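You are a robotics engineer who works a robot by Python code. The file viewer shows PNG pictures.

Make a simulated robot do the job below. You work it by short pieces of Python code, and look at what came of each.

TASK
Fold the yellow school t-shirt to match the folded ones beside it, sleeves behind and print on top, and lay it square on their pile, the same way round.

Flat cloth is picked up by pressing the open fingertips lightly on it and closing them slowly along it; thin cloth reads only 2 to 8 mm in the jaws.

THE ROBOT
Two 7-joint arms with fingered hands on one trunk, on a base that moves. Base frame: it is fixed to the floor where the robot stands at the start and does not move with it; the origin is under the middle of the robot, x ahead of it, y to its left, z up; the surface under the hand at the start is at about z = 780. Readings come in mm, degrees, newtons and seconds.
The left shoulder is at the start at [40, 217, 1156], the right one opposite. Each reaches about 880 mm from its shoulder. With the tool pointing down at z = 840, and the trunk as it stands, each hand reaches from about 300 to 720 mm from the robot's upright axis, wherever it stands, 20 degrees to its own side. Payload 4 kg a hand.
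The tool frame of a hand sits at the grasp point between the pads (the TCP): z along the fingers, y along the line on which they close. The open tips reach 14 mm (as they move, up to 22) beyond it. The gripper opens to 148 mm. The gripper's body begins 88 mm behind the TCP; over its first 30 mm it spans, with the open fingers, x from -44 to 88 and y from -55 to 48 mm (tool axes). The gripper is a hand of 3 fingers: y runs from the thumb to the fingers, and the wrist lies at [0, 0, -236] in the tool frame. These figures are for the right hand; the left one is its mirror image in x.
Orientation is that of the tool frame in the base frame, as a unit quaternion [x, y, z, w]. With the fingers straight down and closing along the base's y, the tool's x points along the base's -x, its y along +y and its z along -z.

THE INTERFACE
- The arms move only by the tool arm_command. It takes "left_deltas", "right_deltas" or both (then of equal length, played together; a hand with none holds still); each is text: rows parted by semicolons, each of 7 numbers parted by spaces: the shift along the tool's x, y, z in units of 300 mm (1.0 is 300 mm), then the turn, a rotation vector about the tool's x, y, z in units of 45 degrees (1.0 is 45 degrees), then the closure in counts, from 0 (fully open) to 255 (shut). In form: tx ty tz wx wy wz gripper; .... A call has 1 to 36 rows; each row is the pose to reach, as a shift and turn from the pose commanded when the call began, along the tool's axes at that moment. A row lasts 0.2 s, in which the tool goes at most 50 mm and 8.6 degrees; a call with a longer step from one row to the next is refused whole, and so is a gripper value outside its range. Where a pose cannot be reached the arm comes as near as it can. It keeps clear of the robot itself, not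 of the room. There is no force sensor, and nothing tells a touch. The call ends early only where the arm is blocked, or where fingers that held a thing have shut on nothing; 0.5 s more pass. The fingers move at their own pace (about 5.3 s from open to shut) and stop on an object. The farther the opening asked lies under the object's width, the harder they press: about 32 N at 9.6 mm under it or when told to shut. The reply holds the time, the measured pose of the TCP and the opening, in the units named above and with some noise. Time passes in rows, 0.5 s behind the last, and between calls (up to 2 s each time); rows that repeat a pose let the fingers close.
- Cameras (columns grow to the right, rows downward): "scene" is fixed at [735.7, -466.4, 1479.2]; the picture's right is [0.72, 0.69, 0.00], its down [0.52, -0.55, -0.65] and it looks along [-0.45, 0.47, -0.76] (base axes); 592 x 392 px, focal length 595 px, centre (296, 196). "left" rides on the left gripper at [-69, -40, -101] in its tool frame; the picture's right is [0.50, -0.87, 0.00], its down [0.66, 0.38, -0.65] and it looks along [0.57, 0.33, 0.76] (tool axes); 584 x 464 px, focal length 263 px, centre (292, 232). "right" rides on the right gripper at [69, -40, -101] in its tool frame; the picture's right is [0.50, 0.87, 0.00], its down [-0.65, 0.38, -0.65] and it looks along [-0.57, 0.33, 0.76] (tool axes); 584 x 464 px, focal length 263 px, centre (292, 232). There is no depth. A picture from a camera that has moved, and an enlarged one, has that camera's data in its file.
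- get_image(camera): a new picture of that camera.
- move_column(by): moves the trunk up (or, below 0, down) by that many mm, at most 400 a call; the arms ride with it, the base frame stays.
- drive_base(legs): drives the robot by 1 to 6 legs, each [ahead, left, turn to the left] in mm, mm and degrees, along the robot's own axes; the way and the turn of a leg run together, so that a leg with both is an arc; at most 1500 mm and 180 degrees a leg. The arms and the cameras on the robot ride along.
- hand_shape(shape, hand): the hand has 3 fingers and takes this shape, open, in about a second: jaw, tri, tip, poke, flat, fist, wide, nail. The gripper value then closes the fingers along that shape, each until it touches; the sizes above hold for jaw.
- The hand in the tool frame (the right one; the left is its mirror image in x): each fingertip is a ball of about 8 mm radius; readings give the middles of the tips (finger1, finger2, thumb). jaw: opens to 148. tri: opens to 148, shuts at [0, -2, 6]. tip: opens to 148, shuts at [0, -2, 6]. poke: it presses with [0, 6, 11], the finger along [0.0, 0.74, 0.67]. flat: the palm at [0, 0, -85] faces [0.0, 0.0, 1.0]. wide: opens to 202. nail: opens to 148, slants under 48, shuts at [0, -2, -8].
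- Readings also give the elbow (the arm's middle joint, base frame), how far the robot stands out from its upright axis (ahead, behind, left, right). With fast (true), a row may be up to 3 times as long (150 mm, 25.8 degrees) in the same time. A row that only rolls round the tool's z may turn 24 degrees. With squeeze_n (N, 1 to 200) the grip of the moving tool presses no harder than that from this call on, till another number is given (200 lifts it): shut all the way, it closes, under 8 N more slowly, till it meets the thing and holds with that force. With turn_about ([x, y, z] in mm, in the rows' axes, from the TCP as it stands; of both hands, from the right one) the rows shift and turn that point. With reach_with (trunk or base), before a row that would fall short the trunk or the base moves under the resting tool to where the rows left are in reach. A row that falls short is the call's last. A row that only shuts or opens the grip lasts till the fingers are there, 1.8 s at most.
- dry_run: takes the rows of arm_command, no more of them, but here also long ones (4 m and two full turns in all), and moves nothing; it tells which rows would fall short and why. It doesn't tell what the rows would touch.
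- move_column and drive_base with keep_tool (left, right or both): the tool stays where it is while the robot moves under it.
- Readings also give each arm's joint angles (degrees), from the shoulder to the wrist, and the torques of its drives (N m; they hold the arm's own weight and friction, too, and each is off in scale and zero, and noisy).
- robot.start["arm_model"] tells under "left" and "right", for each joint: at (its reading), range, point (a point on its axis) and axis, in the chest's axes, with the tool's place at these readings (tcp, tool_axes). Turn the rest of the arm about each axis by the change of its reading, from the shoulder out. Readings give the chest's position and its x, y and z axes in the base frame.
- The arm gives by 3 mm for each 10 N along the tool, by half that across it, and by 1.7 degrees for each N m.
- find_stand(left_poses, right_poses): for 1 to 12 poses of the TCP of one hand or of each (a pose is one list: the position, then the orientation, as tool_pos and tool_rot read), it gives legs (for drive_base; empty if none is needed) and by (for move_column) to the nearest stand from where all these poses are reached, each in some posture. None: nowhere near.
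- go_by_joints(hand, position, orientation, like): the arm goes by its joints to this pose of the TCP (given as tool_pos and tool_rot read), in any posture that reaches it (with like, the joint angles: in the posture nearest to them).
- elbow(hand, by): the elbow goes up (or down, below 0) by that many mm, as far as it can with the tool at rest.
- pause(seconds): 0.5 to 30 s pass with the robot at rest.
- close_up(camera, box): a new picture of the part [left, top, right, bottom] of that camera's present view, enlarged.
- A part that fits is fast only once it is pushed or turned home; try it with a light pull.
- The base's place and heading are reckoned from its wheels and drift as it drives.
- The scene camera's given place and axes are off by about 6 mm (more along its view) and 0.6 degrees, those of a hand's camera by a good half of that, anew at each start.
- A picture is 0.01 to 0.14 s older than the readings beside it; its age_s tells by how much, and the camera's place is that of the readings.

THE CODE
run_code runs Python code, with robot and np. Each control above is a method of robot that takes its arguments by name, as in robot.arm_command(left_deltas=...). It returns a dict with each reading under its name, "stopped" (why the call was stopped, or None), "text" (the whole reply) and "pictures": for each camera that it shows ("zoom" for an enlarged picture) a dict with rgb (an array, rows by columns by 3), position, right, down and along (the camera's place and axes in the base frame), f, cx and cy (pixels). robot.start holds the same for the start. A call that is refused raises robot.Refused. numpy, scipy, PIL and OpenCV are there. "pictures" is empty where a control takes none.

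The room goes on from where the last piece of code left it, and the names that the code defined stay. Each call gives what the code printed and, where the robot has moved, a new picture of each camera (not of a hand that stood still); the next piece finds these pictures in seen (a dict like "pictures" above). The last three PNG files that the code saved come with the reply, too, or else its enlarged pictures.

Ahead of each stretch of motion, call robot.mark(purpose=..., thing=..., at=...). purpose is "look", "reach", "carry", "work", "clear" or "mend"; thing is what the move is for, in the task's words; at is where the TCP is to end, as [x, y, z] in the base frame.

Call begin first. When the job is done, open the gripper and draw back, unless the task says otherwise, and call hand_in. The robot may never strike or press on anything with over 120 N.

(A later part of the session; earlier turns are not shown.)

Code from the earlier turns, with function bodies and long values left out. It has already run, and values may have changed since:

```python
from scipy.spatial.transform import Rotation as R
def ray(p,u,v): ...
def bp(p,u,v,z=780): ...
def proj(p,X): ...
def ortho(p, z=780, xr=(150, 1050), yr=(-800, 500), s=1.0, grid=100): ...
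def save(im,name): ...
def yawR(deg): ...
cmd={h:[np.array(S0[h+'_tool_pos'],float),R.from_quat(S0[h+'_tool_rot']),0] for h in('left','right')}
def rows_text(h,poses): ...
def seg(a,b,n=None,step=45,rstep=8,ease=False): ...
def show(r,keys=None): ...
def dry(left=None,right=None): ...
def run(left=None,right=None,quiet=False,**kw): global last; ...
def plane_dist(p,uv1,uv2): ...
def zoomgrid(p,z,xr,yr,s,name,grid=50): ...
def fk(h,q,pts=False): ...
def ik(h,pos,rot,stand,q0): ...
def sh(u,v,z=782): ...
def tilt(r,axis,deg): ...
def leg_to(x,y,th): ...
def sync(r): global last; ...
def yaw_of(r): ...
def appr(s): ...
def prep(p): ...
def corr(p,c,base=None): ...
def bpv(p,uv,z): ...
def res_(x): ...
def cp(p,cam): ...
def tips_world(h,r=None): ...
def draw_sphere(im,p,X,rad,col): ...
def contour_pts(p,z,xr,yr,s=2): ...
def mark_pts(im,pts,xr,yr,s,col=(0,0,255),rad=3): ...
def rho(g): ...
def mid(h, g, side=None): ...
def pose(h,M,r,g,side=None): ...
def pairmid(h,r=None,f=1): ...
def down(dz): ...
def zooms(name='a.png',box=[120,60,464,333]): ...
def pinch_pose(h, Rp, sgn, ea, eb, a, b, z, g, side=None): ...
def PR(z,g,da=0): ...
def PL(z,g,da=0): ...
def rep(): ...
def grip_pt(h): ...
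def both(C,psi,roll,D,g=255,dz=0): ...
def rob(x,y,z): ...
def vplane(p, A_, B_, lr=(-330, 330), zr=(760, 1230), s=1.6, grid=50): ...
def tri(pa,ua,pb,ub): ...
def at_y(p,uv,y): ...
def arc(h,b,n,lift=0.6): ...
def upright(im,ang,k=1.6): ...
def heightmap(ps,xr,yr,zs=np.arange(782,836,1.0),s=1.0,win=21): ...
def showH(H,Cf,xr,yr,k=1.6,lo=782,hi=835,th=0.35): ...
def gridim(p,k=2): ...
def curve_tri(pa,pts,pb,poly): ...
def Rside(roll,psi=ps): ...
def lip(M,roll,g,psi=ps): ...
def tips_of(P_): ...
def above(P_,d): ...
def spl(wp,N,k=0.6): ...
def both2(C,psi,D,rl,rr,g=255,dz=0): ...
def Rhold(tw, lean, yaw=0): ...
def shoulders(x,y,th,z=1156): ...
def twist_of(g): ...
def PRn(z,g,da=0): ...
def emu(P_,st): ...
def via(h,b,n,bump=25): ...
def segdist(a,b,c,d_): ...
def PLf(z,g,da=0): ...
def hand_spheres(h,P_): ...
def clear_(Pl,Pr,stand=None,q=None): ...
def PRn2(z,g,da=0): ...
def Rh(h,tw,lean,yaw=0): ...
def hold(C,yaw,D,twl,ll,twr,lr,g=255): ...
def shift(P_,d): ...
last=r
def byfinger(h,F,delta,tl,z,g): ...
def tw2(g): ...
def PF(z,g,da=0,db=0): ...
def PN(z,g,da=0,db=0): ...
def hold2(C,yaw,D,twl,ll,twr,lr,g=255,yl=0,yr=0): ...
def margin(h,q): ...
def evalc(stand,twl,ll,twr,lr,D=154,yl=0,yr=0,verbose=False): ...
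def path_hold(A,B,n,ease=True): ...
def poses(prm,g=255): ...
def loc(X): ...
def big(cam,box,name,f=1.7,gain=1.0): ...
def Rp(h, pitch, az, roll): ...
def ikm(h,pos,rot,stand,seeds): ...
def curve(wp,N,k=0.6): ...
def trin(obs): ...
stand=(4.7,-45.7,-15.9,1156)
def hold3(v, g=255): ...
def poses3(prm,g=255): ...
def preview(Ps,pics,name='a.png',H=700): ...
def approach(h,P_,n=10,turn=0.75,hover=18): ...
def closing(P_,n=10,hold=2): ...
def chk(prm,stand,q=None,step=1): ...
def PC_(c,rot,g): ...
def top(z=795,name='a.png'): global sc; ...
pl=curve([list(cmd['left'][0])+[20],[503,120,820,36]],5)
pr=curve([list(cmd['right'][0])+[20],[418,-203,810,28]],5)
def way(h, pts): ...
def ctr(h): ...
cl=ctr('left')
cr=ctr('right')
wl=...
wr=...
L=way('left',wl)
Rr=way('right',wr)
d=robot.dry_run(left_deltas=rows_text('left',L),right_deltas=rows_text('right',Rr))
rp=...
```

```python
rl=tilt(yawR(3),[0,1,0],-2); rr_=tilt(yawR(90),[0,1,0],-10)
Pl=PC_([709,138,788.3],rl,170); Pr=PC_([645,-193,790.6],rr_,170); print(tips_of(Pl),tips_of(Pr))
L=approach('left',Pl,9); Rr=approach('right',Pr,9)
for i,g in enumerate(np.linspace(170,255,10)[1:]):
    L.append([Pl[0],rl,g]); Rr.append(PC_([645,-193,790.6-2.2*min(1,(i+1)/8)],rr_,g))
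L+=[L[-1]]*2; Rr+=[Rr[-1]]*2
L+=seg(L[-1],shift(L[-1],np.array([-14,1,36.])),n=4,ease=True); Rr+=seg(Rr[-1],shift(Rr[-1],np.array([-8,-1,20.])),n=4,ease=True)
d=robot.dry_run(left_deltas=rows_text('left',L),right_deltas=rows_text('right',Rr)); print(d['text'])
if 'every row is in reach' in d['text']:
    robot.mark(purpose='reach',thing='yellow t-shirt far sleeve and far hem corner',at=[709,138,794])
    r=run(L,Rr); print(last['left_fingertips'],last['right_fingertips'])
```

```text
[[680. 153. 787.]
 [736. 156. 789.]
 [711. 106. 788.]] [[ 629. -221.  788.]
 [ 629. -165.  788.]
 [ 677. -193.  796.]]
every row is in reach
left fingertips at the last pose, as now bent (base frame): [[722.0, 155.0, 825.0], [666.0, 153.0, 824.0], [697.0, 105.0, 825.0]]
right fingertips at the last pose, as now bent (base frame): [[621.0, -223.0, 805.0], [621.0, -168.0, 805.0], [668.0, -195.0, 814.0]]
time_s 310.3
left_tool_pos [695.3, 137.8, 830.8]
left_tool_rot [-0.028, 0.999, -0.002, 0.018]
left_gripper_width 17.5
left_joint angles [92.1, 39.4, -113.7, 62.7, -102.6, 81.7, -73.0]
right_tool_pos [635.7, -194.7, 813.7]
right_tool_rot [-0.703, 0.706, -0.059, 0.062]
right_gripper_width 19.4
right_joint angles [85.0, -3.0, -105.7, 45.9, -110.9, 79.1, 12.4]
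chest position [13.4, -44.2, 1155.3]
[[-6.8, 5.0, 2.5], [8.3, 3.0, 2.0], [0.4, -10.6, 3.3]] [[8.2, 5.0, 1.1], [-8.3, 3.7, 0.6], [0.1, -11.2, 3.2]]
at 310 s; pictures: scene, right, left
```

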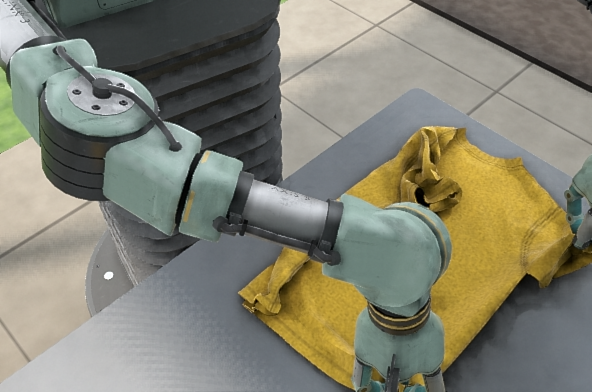

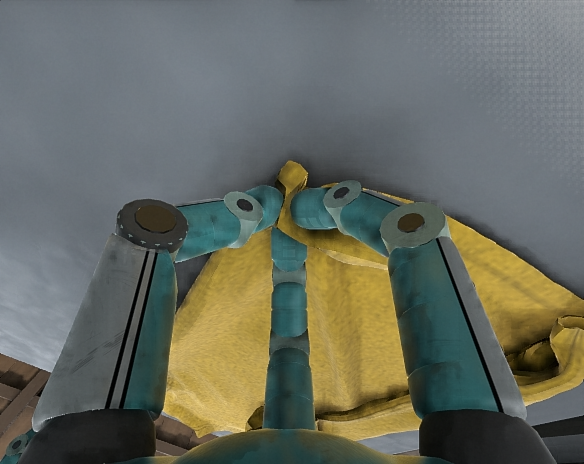

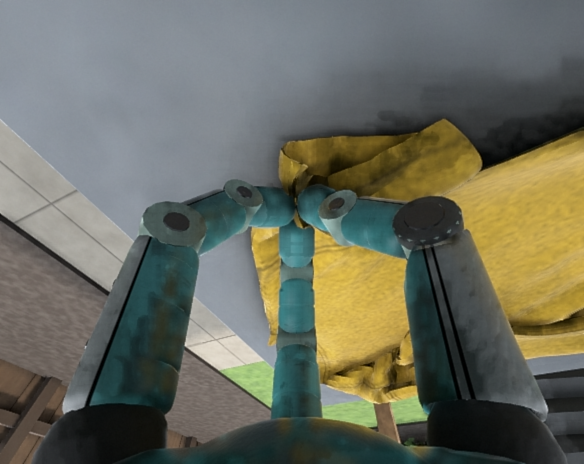

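```python
pl=curve([list(cmd['left'][0])+[-2],[655,139,876,-6],[590,140,898,-12],[535,140,882,-17],[502,140,852,-20]],14)
pr=curve([list(cmd['right'][0])+[-10],[622,-195,826,-12],[596,-196,834,-15],[572,-196,829,-18],[556,-196,818,-20]],14)
L=[[p[:3],tilt(yawR(3),[0,1,0],p[3]),255] for p in pl]
Rr=[[p[:3],tilt(yawR(90),[0,1,0],p[3]),255] for p in pr]
d=robot.dry_run(left_deltas=rows_text('left',L),right_deltas=rows_text('right',Rr)); print(d['text'])
if 'every row is in reach' in d['text']:
    robot.mark(purpose='work',thing='yellow t-shirt far side (fold behind)',at=[502,140,852])
    r=run(L,Rr); top()
    S2=big('scene',[350,90,570,300],'b.png',f=2.0,gain=1.2)
    rp=cp(robot.get_image(camera='right')['pictures']['right'],'right')
```

```text
every row is in reach
left fingertips at the last pose, as now bent (base frame): [[509.0, 143.0, 853.0], [495.0, 142.0, 848.0], [504.0, 128.0, 850.0]]
right fingertips at the last pose, as now bent (base frame): [[551.0, -205.0, 815.0], [552.0, -189.0, 815.0], [567.0, -197.0, 819.0]]
time_s 316.7
left_tool_pos [502.0, 138.4, 852.2]
left_tool_rot [-0.027, 0.984, -0.003, 0.174]
left_gripper_width 17.1
left_joint angles [101.3, 61.2, -122.5, 132.9, -147.5, 83.9, -15.6]
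right_tool_pos [555.1, -197.0, 817.7]
right_tool_rot [-0.695, 0.698, -0.121, 0.122]
right_gripper_width 19.4
right_joint angles [88.3, 12.8, -108.8, 89.7, -132.0, 73.5, 49.3]
chest position [12.1, -44.1, 1153.9]
at 318 s; pictures: scene, right, left, a.png, b.png
```

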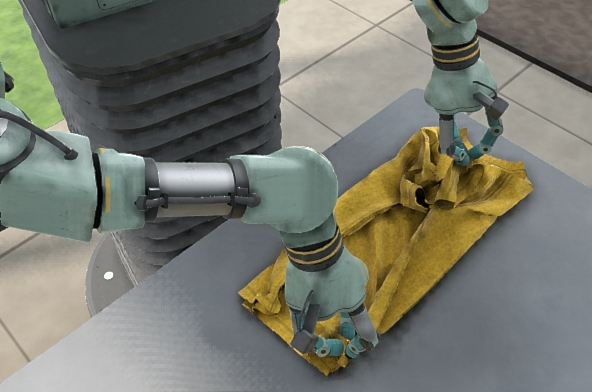

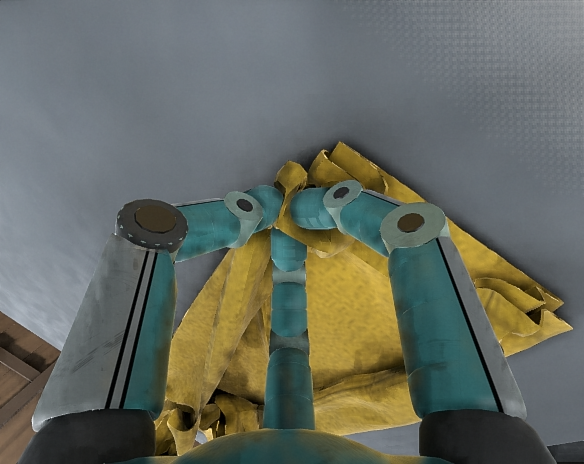

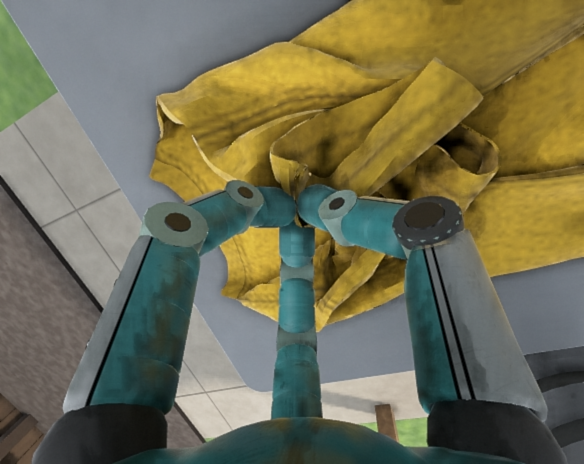

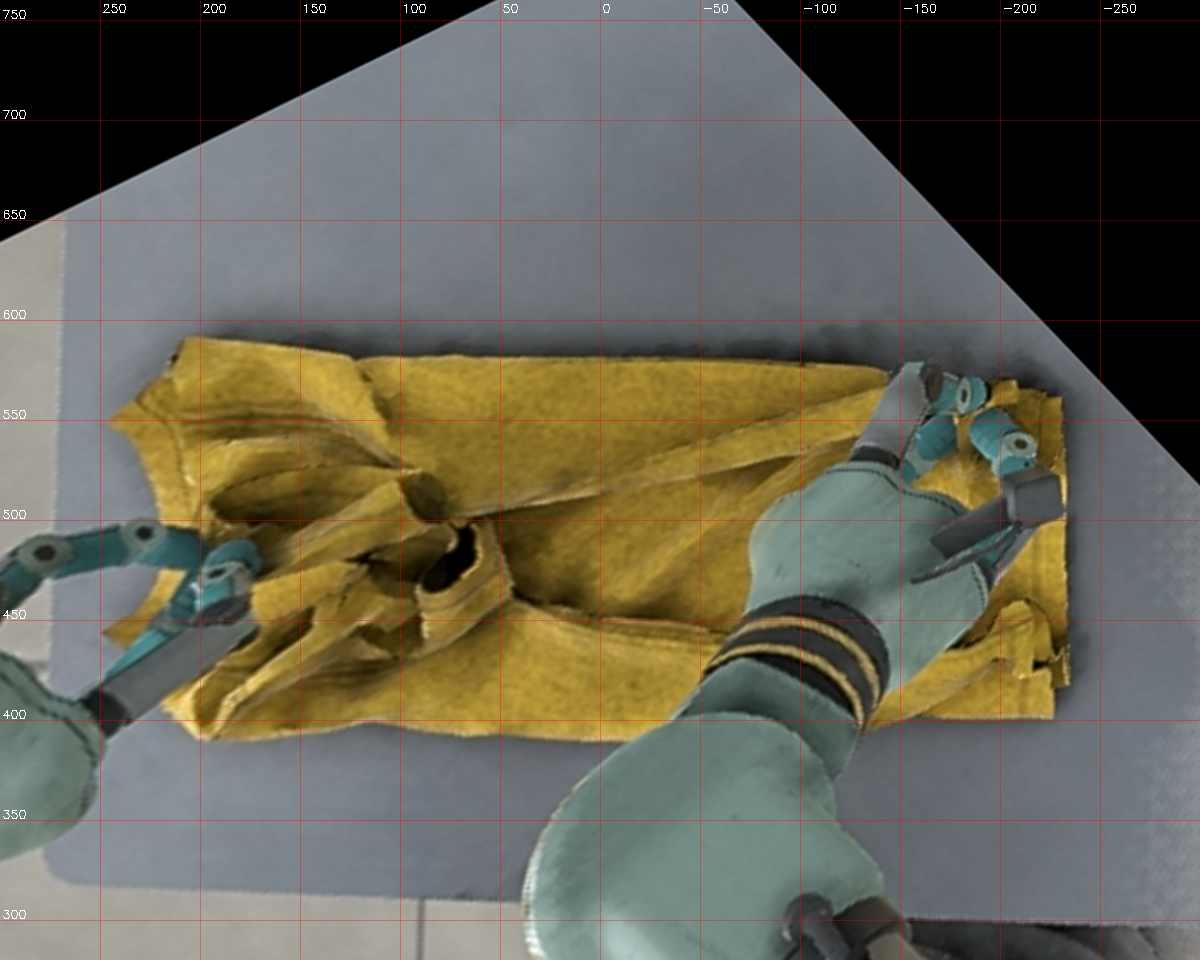

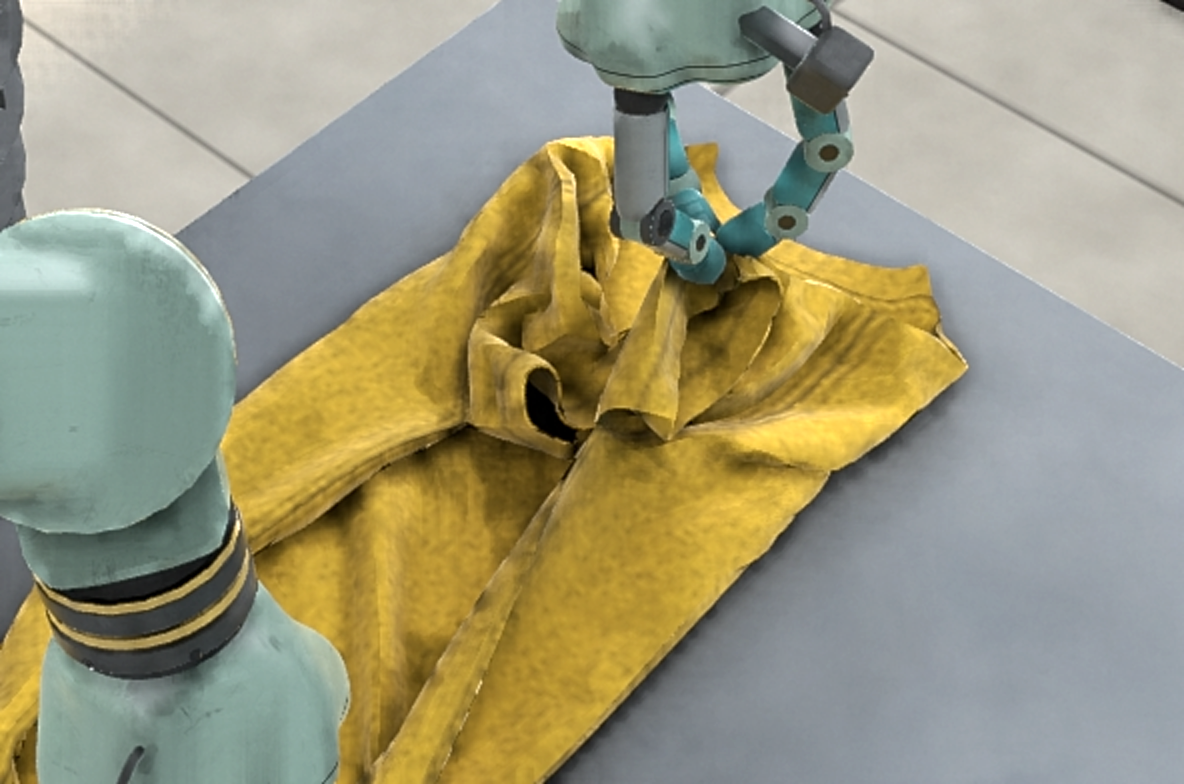

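```python
S2=big('scene',[230,270,390,385],'a.png',f=2.0,gain=1.3)
R2=big('right',[250,130,400,290],'b.png',f=2.0,gain=1.2)
R3=big('right',[150,225,290,400],'c.png',f=2.0,gain=1.2)
```

```text
at 322 s; pictures: a.png, b.png, c.png
```

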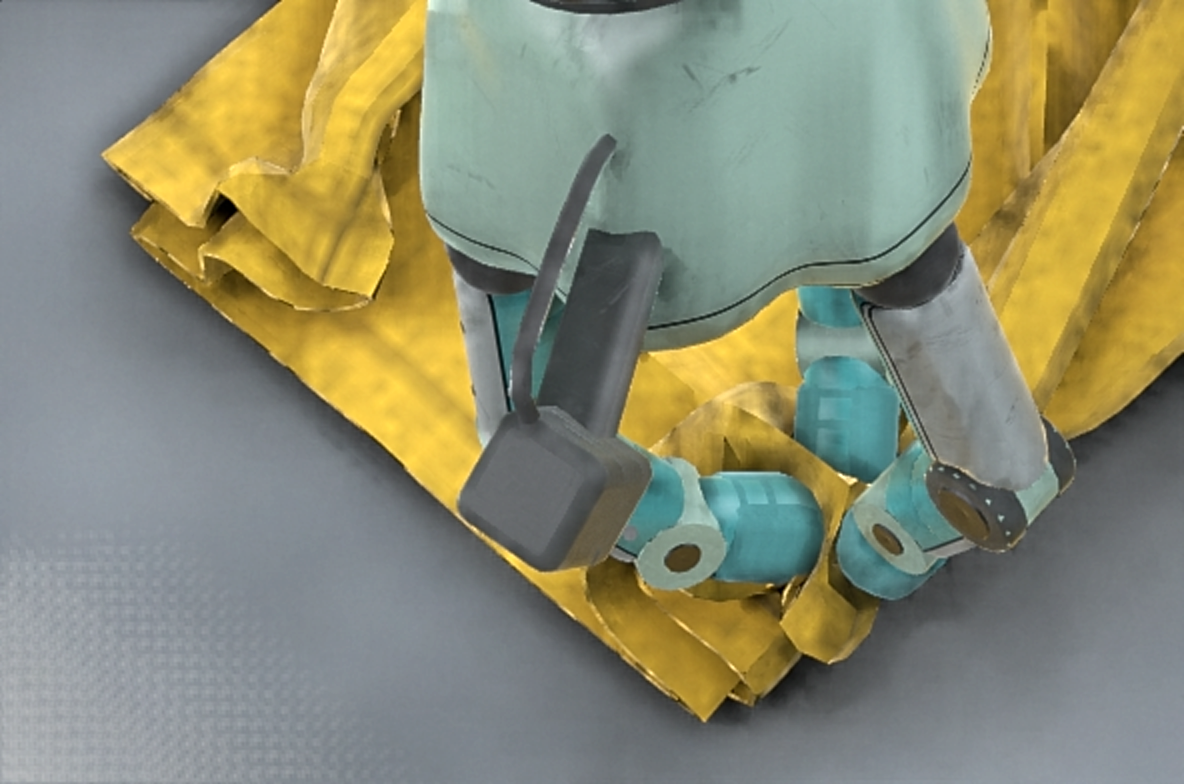

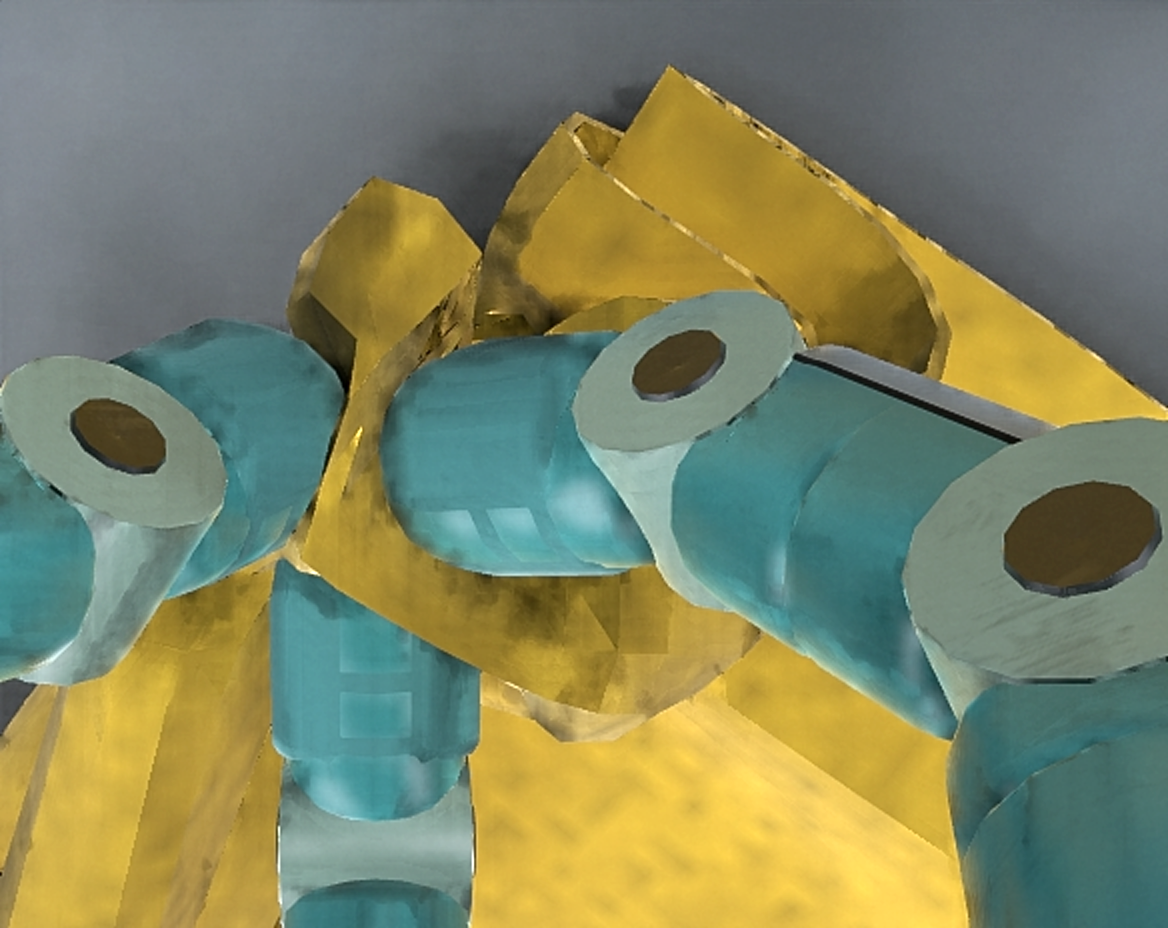

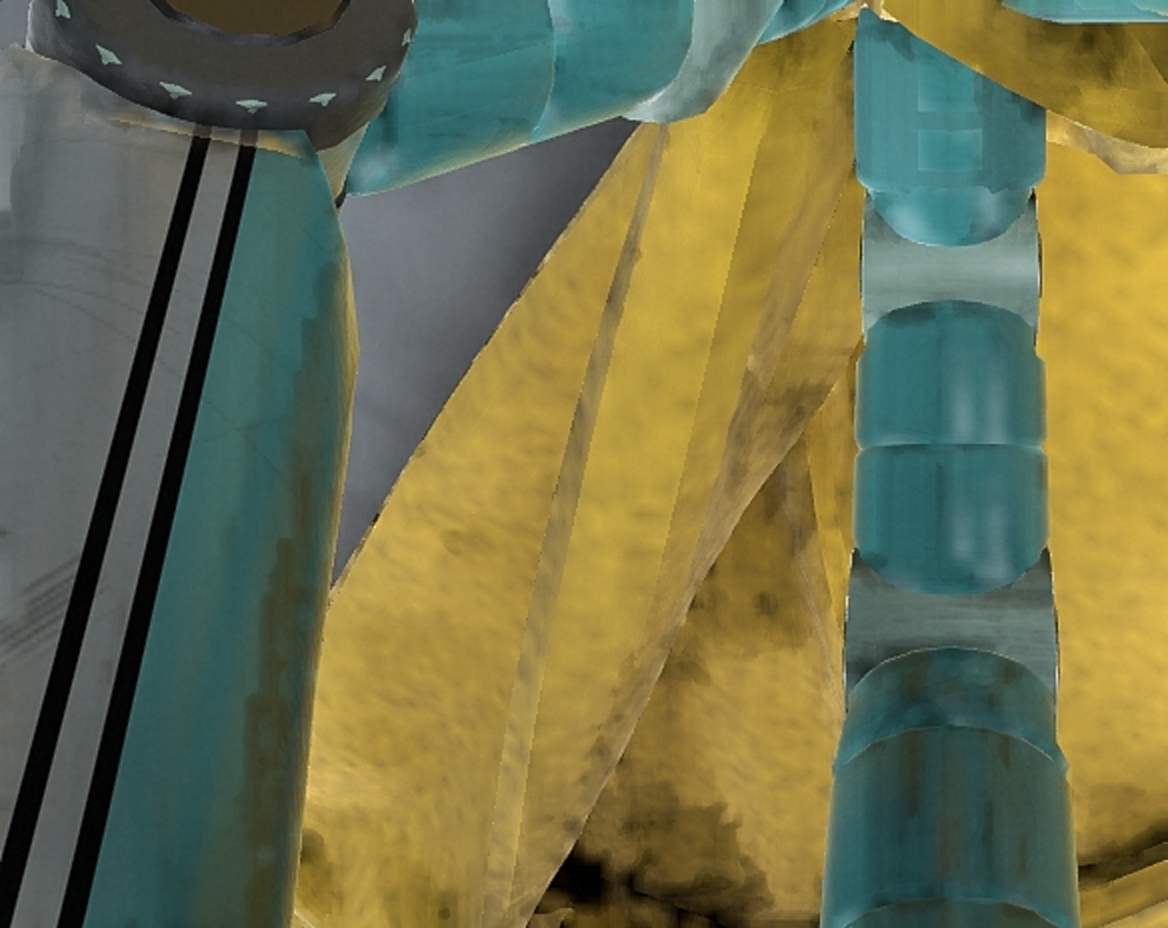

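```python
prA=curve([list(cmd['right'][0])+[-20],[590,-197,822,-22],[630,-197,812,-28]],6)
prB=curve([[630,-197,812,-28],[612,-197,836,-38],[580,-198,842,-48],[556,-199,832,-56],[544,-199,822,-58]],12)
pr=np.vstack([prA,prB])
Rr=[[p[:3],tilt(yawR(90),[0,1,0],p[3]),255] for p in pr]
pl=curve([list(cmd['left'][0])+[-20],[484,148,848,-21],[468,154,836,-22]],10)
L=[cmd['left']]*8+[[p[:3],tilt(yawR(3),[0,1,0],p[3]),255] for p in pl]
d=robot.dry_run(left_deltas=rows_text('left',L),right_deltas=rows_text('right',Rr)); print(d['text'])
a_,ra_=hand_spheres('right',Rr[-1]); k=np.argsort(a_[:,2]-ra_)[:4]; print((a_[k]).round(),ra_[k])
if 'every row is in reach' in d['text']:
    robot.mark(purpose='mend',thing='yellow t-shirt far hem corner (lay the flap flat)',at=[544,-199,822])
    r=run(L,Rr); top()
    S2=big('scene',[230,250,420,385],'b.png',f=2.0,gain=1.3)
```

```text
right hand would fall short: row 13, 14, 15, 16, 17, 18 (row 13: joint 5 at its end (1 is at the shoulder); short by 10.0 mm and 3.0 degrees; another posture of the arm reaches the last pose; with reach_with the robot looks for a place from which the rows are in reach)
left fingertips at the last pose, as now bent (base frame): [[475.0, 156.0, 838.0], [461.0, 155.0, 831.0], [470.0, 142.0, 834.0]]
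right fingertips at the last pose, as now bent (base frame): [[542.0, -208.0, 818.0], [542.0, -192.0, 818.0], [552.0, -200.0, 829.0]]
[[ 545. -208.  816.]
 [ 545. -190.  816.]
 [ 539. -211.  817.]
 [ 539. -187.  817.]] [9.5 9.5 9.5 9.5]
at 324 s; pictures: scene
```

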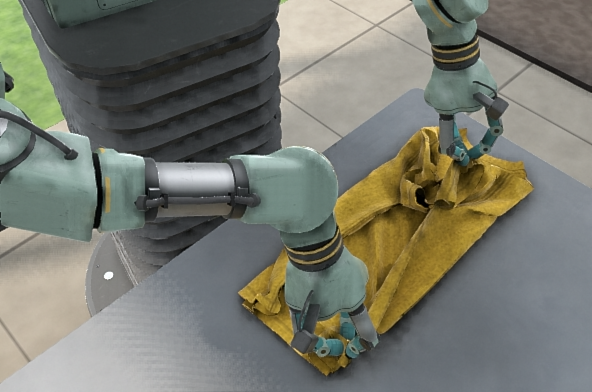

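```python
for lean in(15,28,-15):
    Rr=[[p[:3],R.from_euler('x',-lean*min(1,(i+1)/14),degrees=True)*tilt(yawR(90),[0,1,0],p[3]),255] for i,p in enumerate(pr)]
    d=robot.dry_run(left_deltas=rows_text('left',L),right_deltas=rows_text('right',Rr)); print(lean,d['text'].split('\n')[0])
    q,e,K=ik('right',Rr[-1][0],Rr[-1][1],stand,np.array(last['right_joint angles'])); print(q.round(),e)
```

```text
15 right hand would fall short: row 14, 15, 16, 17, 18 (row 14: joint 3, 5 at its end (1 is at the shoulder); short by 8.0 mm and 3.0 degrees; another posture of the arm reaches the last pose; with reach_with the robot looks for a place from which the rows are in reach)
[ 104.  -13. -147.  103. -164.   76.  106.] 52.81643795833248
28 right hand would fall short: row 15, 16, 17, 18 (row 15: joint 3, 5 at its end (1 is at the shoulder); short by 12.0 mm and 4.0 degrees; another posture of the arm reaches the last pose; with reach_with the robot looks for a place from which the rows are in reach)
[ 102.  -16. -147.  102. -164.   85.   93.] 44.14824485710457
-15 right hand would fall short: row 13, 14, 15, 16, 17, 18 (row 13: joint 5 at its end (1 is at the shoulder); short by 13.0 mm and 4.0 degrees; another posture of the arm reaches the last pose; with reach_with the robot looks for a place from which the rows are in reach)
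[  29.   23.  -42.  103. -164.   57.   18.] 77.85305770703975
at 327 s; pictures: scene
```

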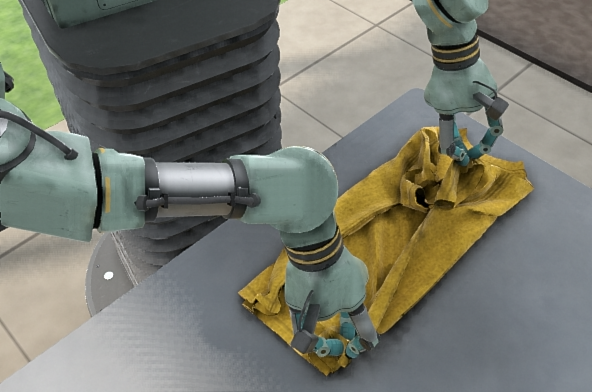

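```python
prA=curve([list(cmd['right'][0])+[-20],[590,-197,824,-20],[628,-197,816,-20]],6)
prB=curve([[628,-197,816,-20],[608,-198,836,-24],[578,-199,843,-28]],6)
Rr=[[p[:3],tilt(yawR(90),[0,1,0],p[3]),255] for p in np.vstack([prA,prB])]
pl=curve([list(cmd['left'][0])+[-20],[486,147,848,-21],[472,152,838,-22]],7)
L=[cmd['left']]*5+[[p[:3],tilt(yawR(3),[0,1,0],p[3]),255] for p in pl]
d=robot.dry_run(left_deltas=rows_text('left',L),right_deltas=rows_text('right',Rr)); print(d['text'])
if 'every row is in reach' in d['text']:
    robot.mark(purpose='mend',thing='yellow t-shirt far hem corner (lay the flap flat)',at=[578,-199,843])
    r=run(L,Rr); top()
    S2=big('scene',[230,250,420,385],'b.png',f=2.0,gain=1.3)
```

```text
every row is in reach
left fingertips at the last pose, as now bent (base frame): [[479.0, 154.0, 840.0], [465.0, 154.0, 833.0], [474.0, 140.0, 836.0]]
right fingertips at the last pose, as now bent (base frame): [[574.0, -208.0, 840.0], [574.0, -192.0, 840.0], [589.0, -200.0, 845.0]]
time_s 332.5
left_tool_pos [471.7, 150.0, 838.2]
left_tool_rot [-0.025, 0.981, -0.005, 0.19]
left_gripper_width 16.7
left_joint angles [99.0, 63.8, -126.1, 139.4, -157.6, 85.6, -10.2]
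right_tool_pos [577.1, -199.4, 843.3]
right_tool_rot [0.686, -0.686, 0.17, -0.173]
right_gripper_width 19.4
right_joint angles [89.4, 14.2, -108.5, 93.0, -140.4, 71.7, 55.3]
chest position [11.9, -44.1, 1155.9]
at 334 s; pictures: scene, right, left, a.png, b.png
```

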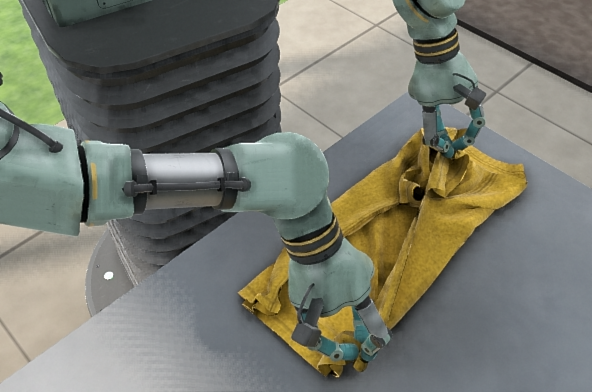

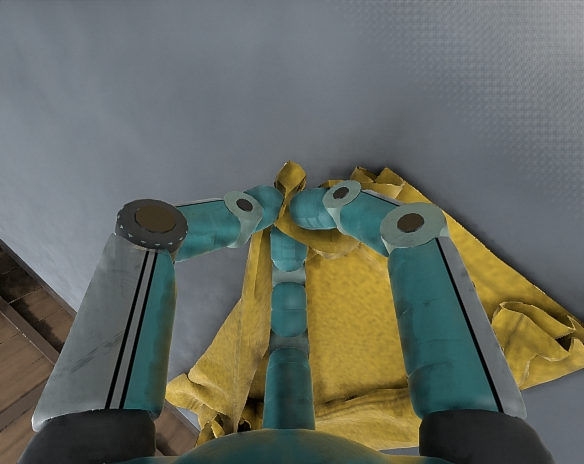

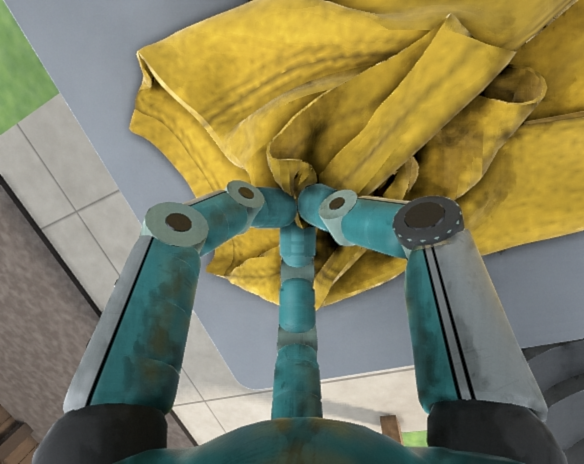

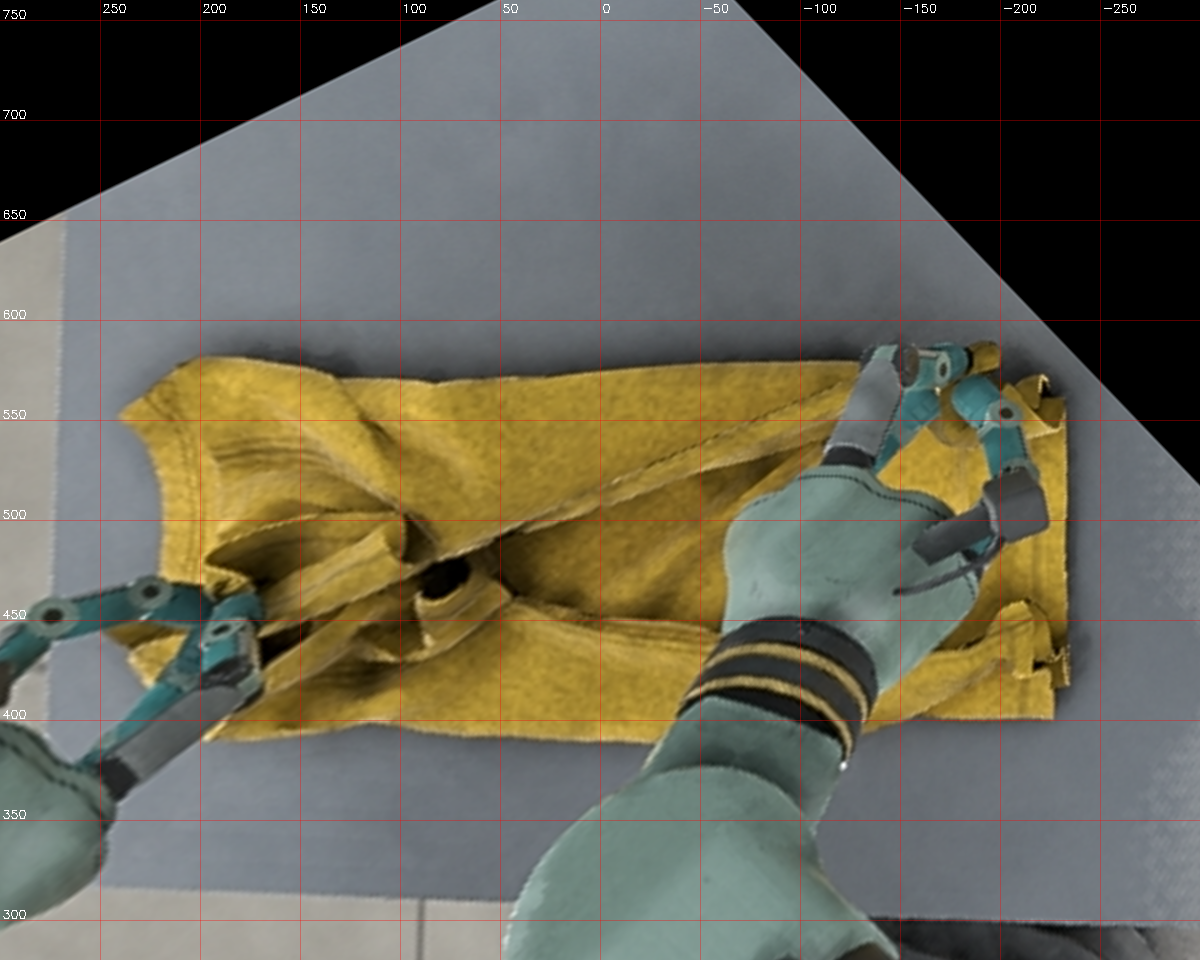

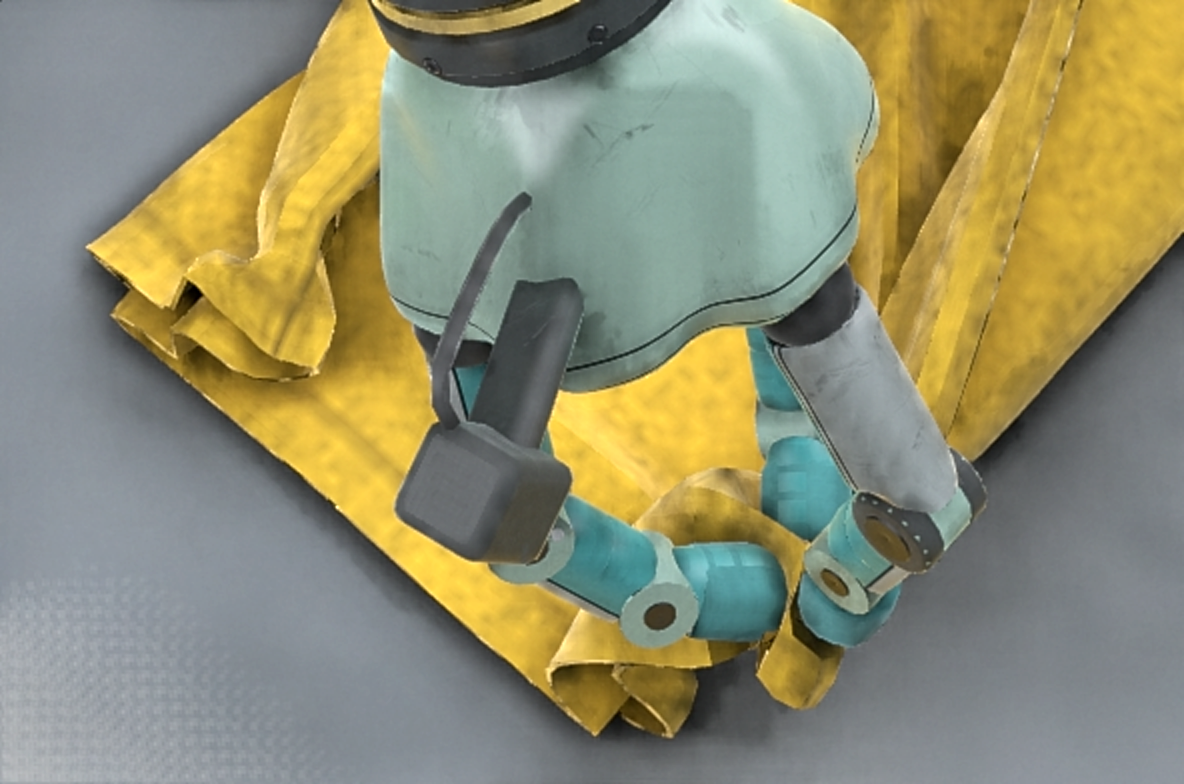

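```python
plA=curve([list(cmd['left'][0])+[-22],[520,145,880,-18],[590,138,896,-12],[655,134,880,-6]],11)
prA=curve([list(cmd['right'][0])+[-28],[610,-200,840,-24],[640,-200,826,-20],[656,-200,814,-18]],11)
L=[[p[:3],tilt(yawR(3),[0,1,0],p[3]),255] for p in plA]
Rr=[[p[:3],tilt(yawR(90),[0,1,0],p[3]),255] for p in prA]
d=robot.dry_run(left_deltas=rows_text('left',L),right_deltas=rows_text('right',Rr)); print(d['text'])
if 'every row is in reach' in d['text']:
    robot.mark(purpose='mend',thing='yellow t-shirt far side (re-lay the crease further out)',at=[655,134,880])
    r=run(L,Rr); top()
    S2=big('scene',[350,90,592,330],'b.png',f=2.0,gain=1.3)
```

```text
every row is in reach
left fingertips at the last pose, as now bent (base frame): [[662.0, 136.0, 880.0], [647.0, 134.0, 878.0], [656.0, 122.0, 878.0]]
right fingertips at the last pose, as now bent (base frame): [[652.0, -209.0, 812.0], [652.0, -193.0, 812.0], [667.0, -201.0, 814.0]]
time_s 338.9
left_tool_pos [655.0, 133.0, 880.6]
left_tool_rot [-0.026, 0.998, -0.002, 0.053]
left_gripper_width 16.7
left_joint angles [101.0, 46.9, -116.0, 84.1, -108.9, 81.7, -58.8]
right_tool_pos [655.8, -200.9, 813.5]
right_tool_rot [-0.698, 0.698, -0.111, 0.112]
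right_gripper_width 19.4
right_joint angles [84.3, 0.2, -105.0, 52.1, -117.2, 70.7, 21.5]
chest position [12.9, -44.1, 1155.9]
at 340 s; pictures: scene, right, left, a.png, b.png
```

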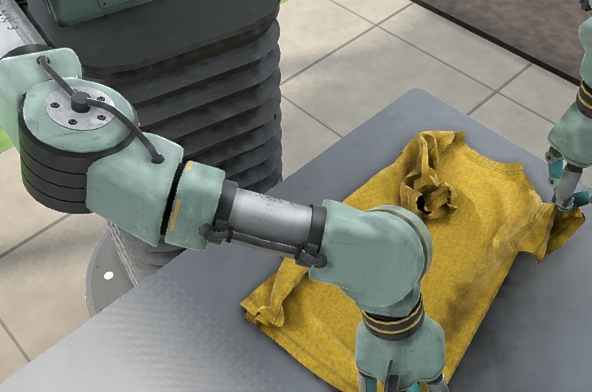

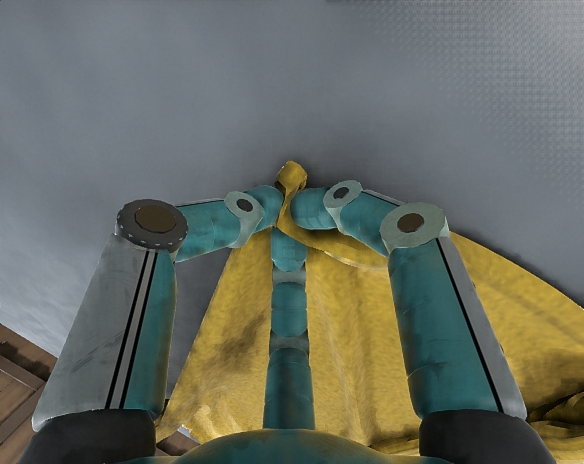

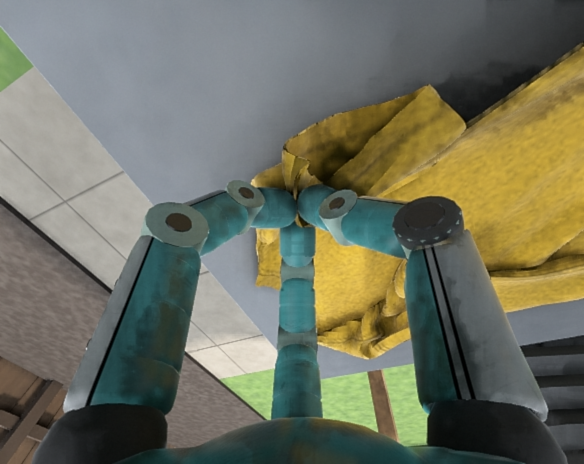

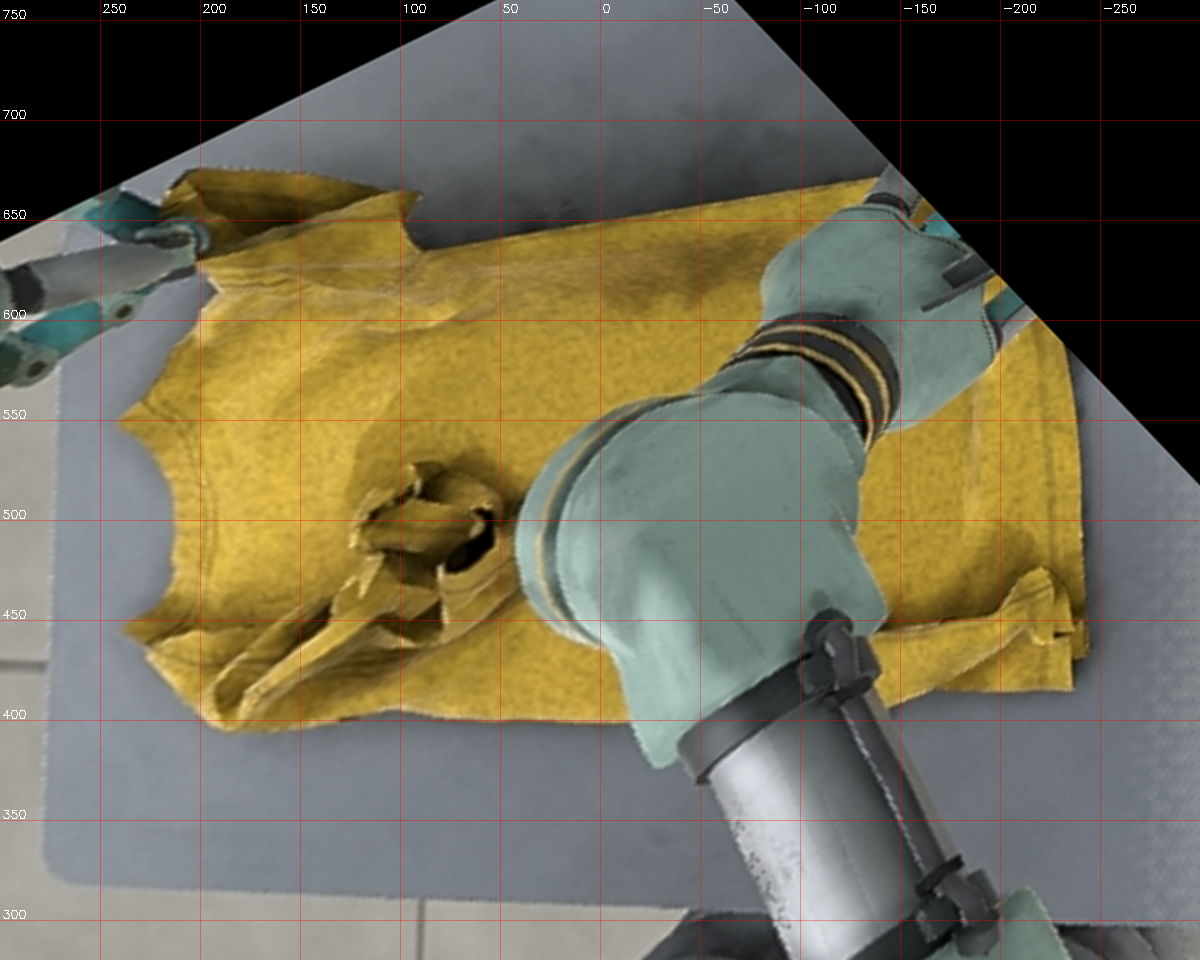

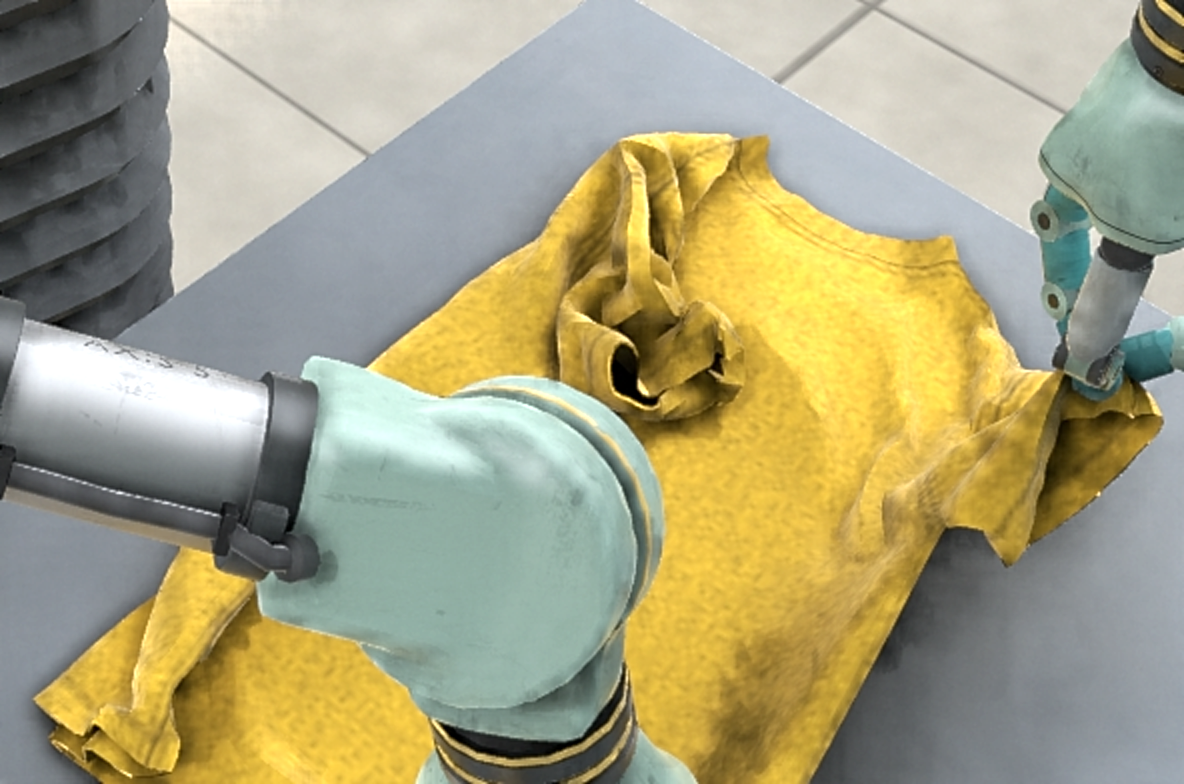

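```python
pl=curve([list(cmd['left'][0])+[-6],[605,131,893,-11],[556,129,878,-16],[528,128,850,-20]],12)
pr=curve([list(cmd['right'][0])+[-18],[640,-200,832,-21],[618,-201,842,-25],[598,-201,842,-28]],12)
L=[[p[:3],tilt(yawR(3),[0,1,0],p[3]),255] for p in pl]
Rr=[[p[:3],tilt(yawR(90),[0,1,0],p[3]),255] for p in pr]
robot.mark(purpose='work',thing='yellow t-shirt far side (fold behind)',at=[528,128,850])
r=run(L,Rr); top()
S2=big('scene',[230,250,420,392],'b.png',f=2.0,gain=1.3)
```

```text
time_s 343.1
left_tool_pos [527.5, 126.8, 850.2]
left_tool_rot [-0.026, 0.985, -0.004, 0.172]
left_gripper_width 16.7
left_joint angles [101.4, 57.9, -122.7, 127.2, -144.0, 80.4, -16.4]
right_tool_pos [597.8, -202.0, 842.1]
right_tool_rot [-0.686, 0.687, -0.171, 0.17]
right_gripper_width 19.4
right_joint angles [90.0, 12.2, -109.7, 87.1, -136.2, 68.5, 52.8]
chest position [12.3, -44.2, 1155.7]
at 343 s; pictures: scene, right, left, a.png, b.png
```

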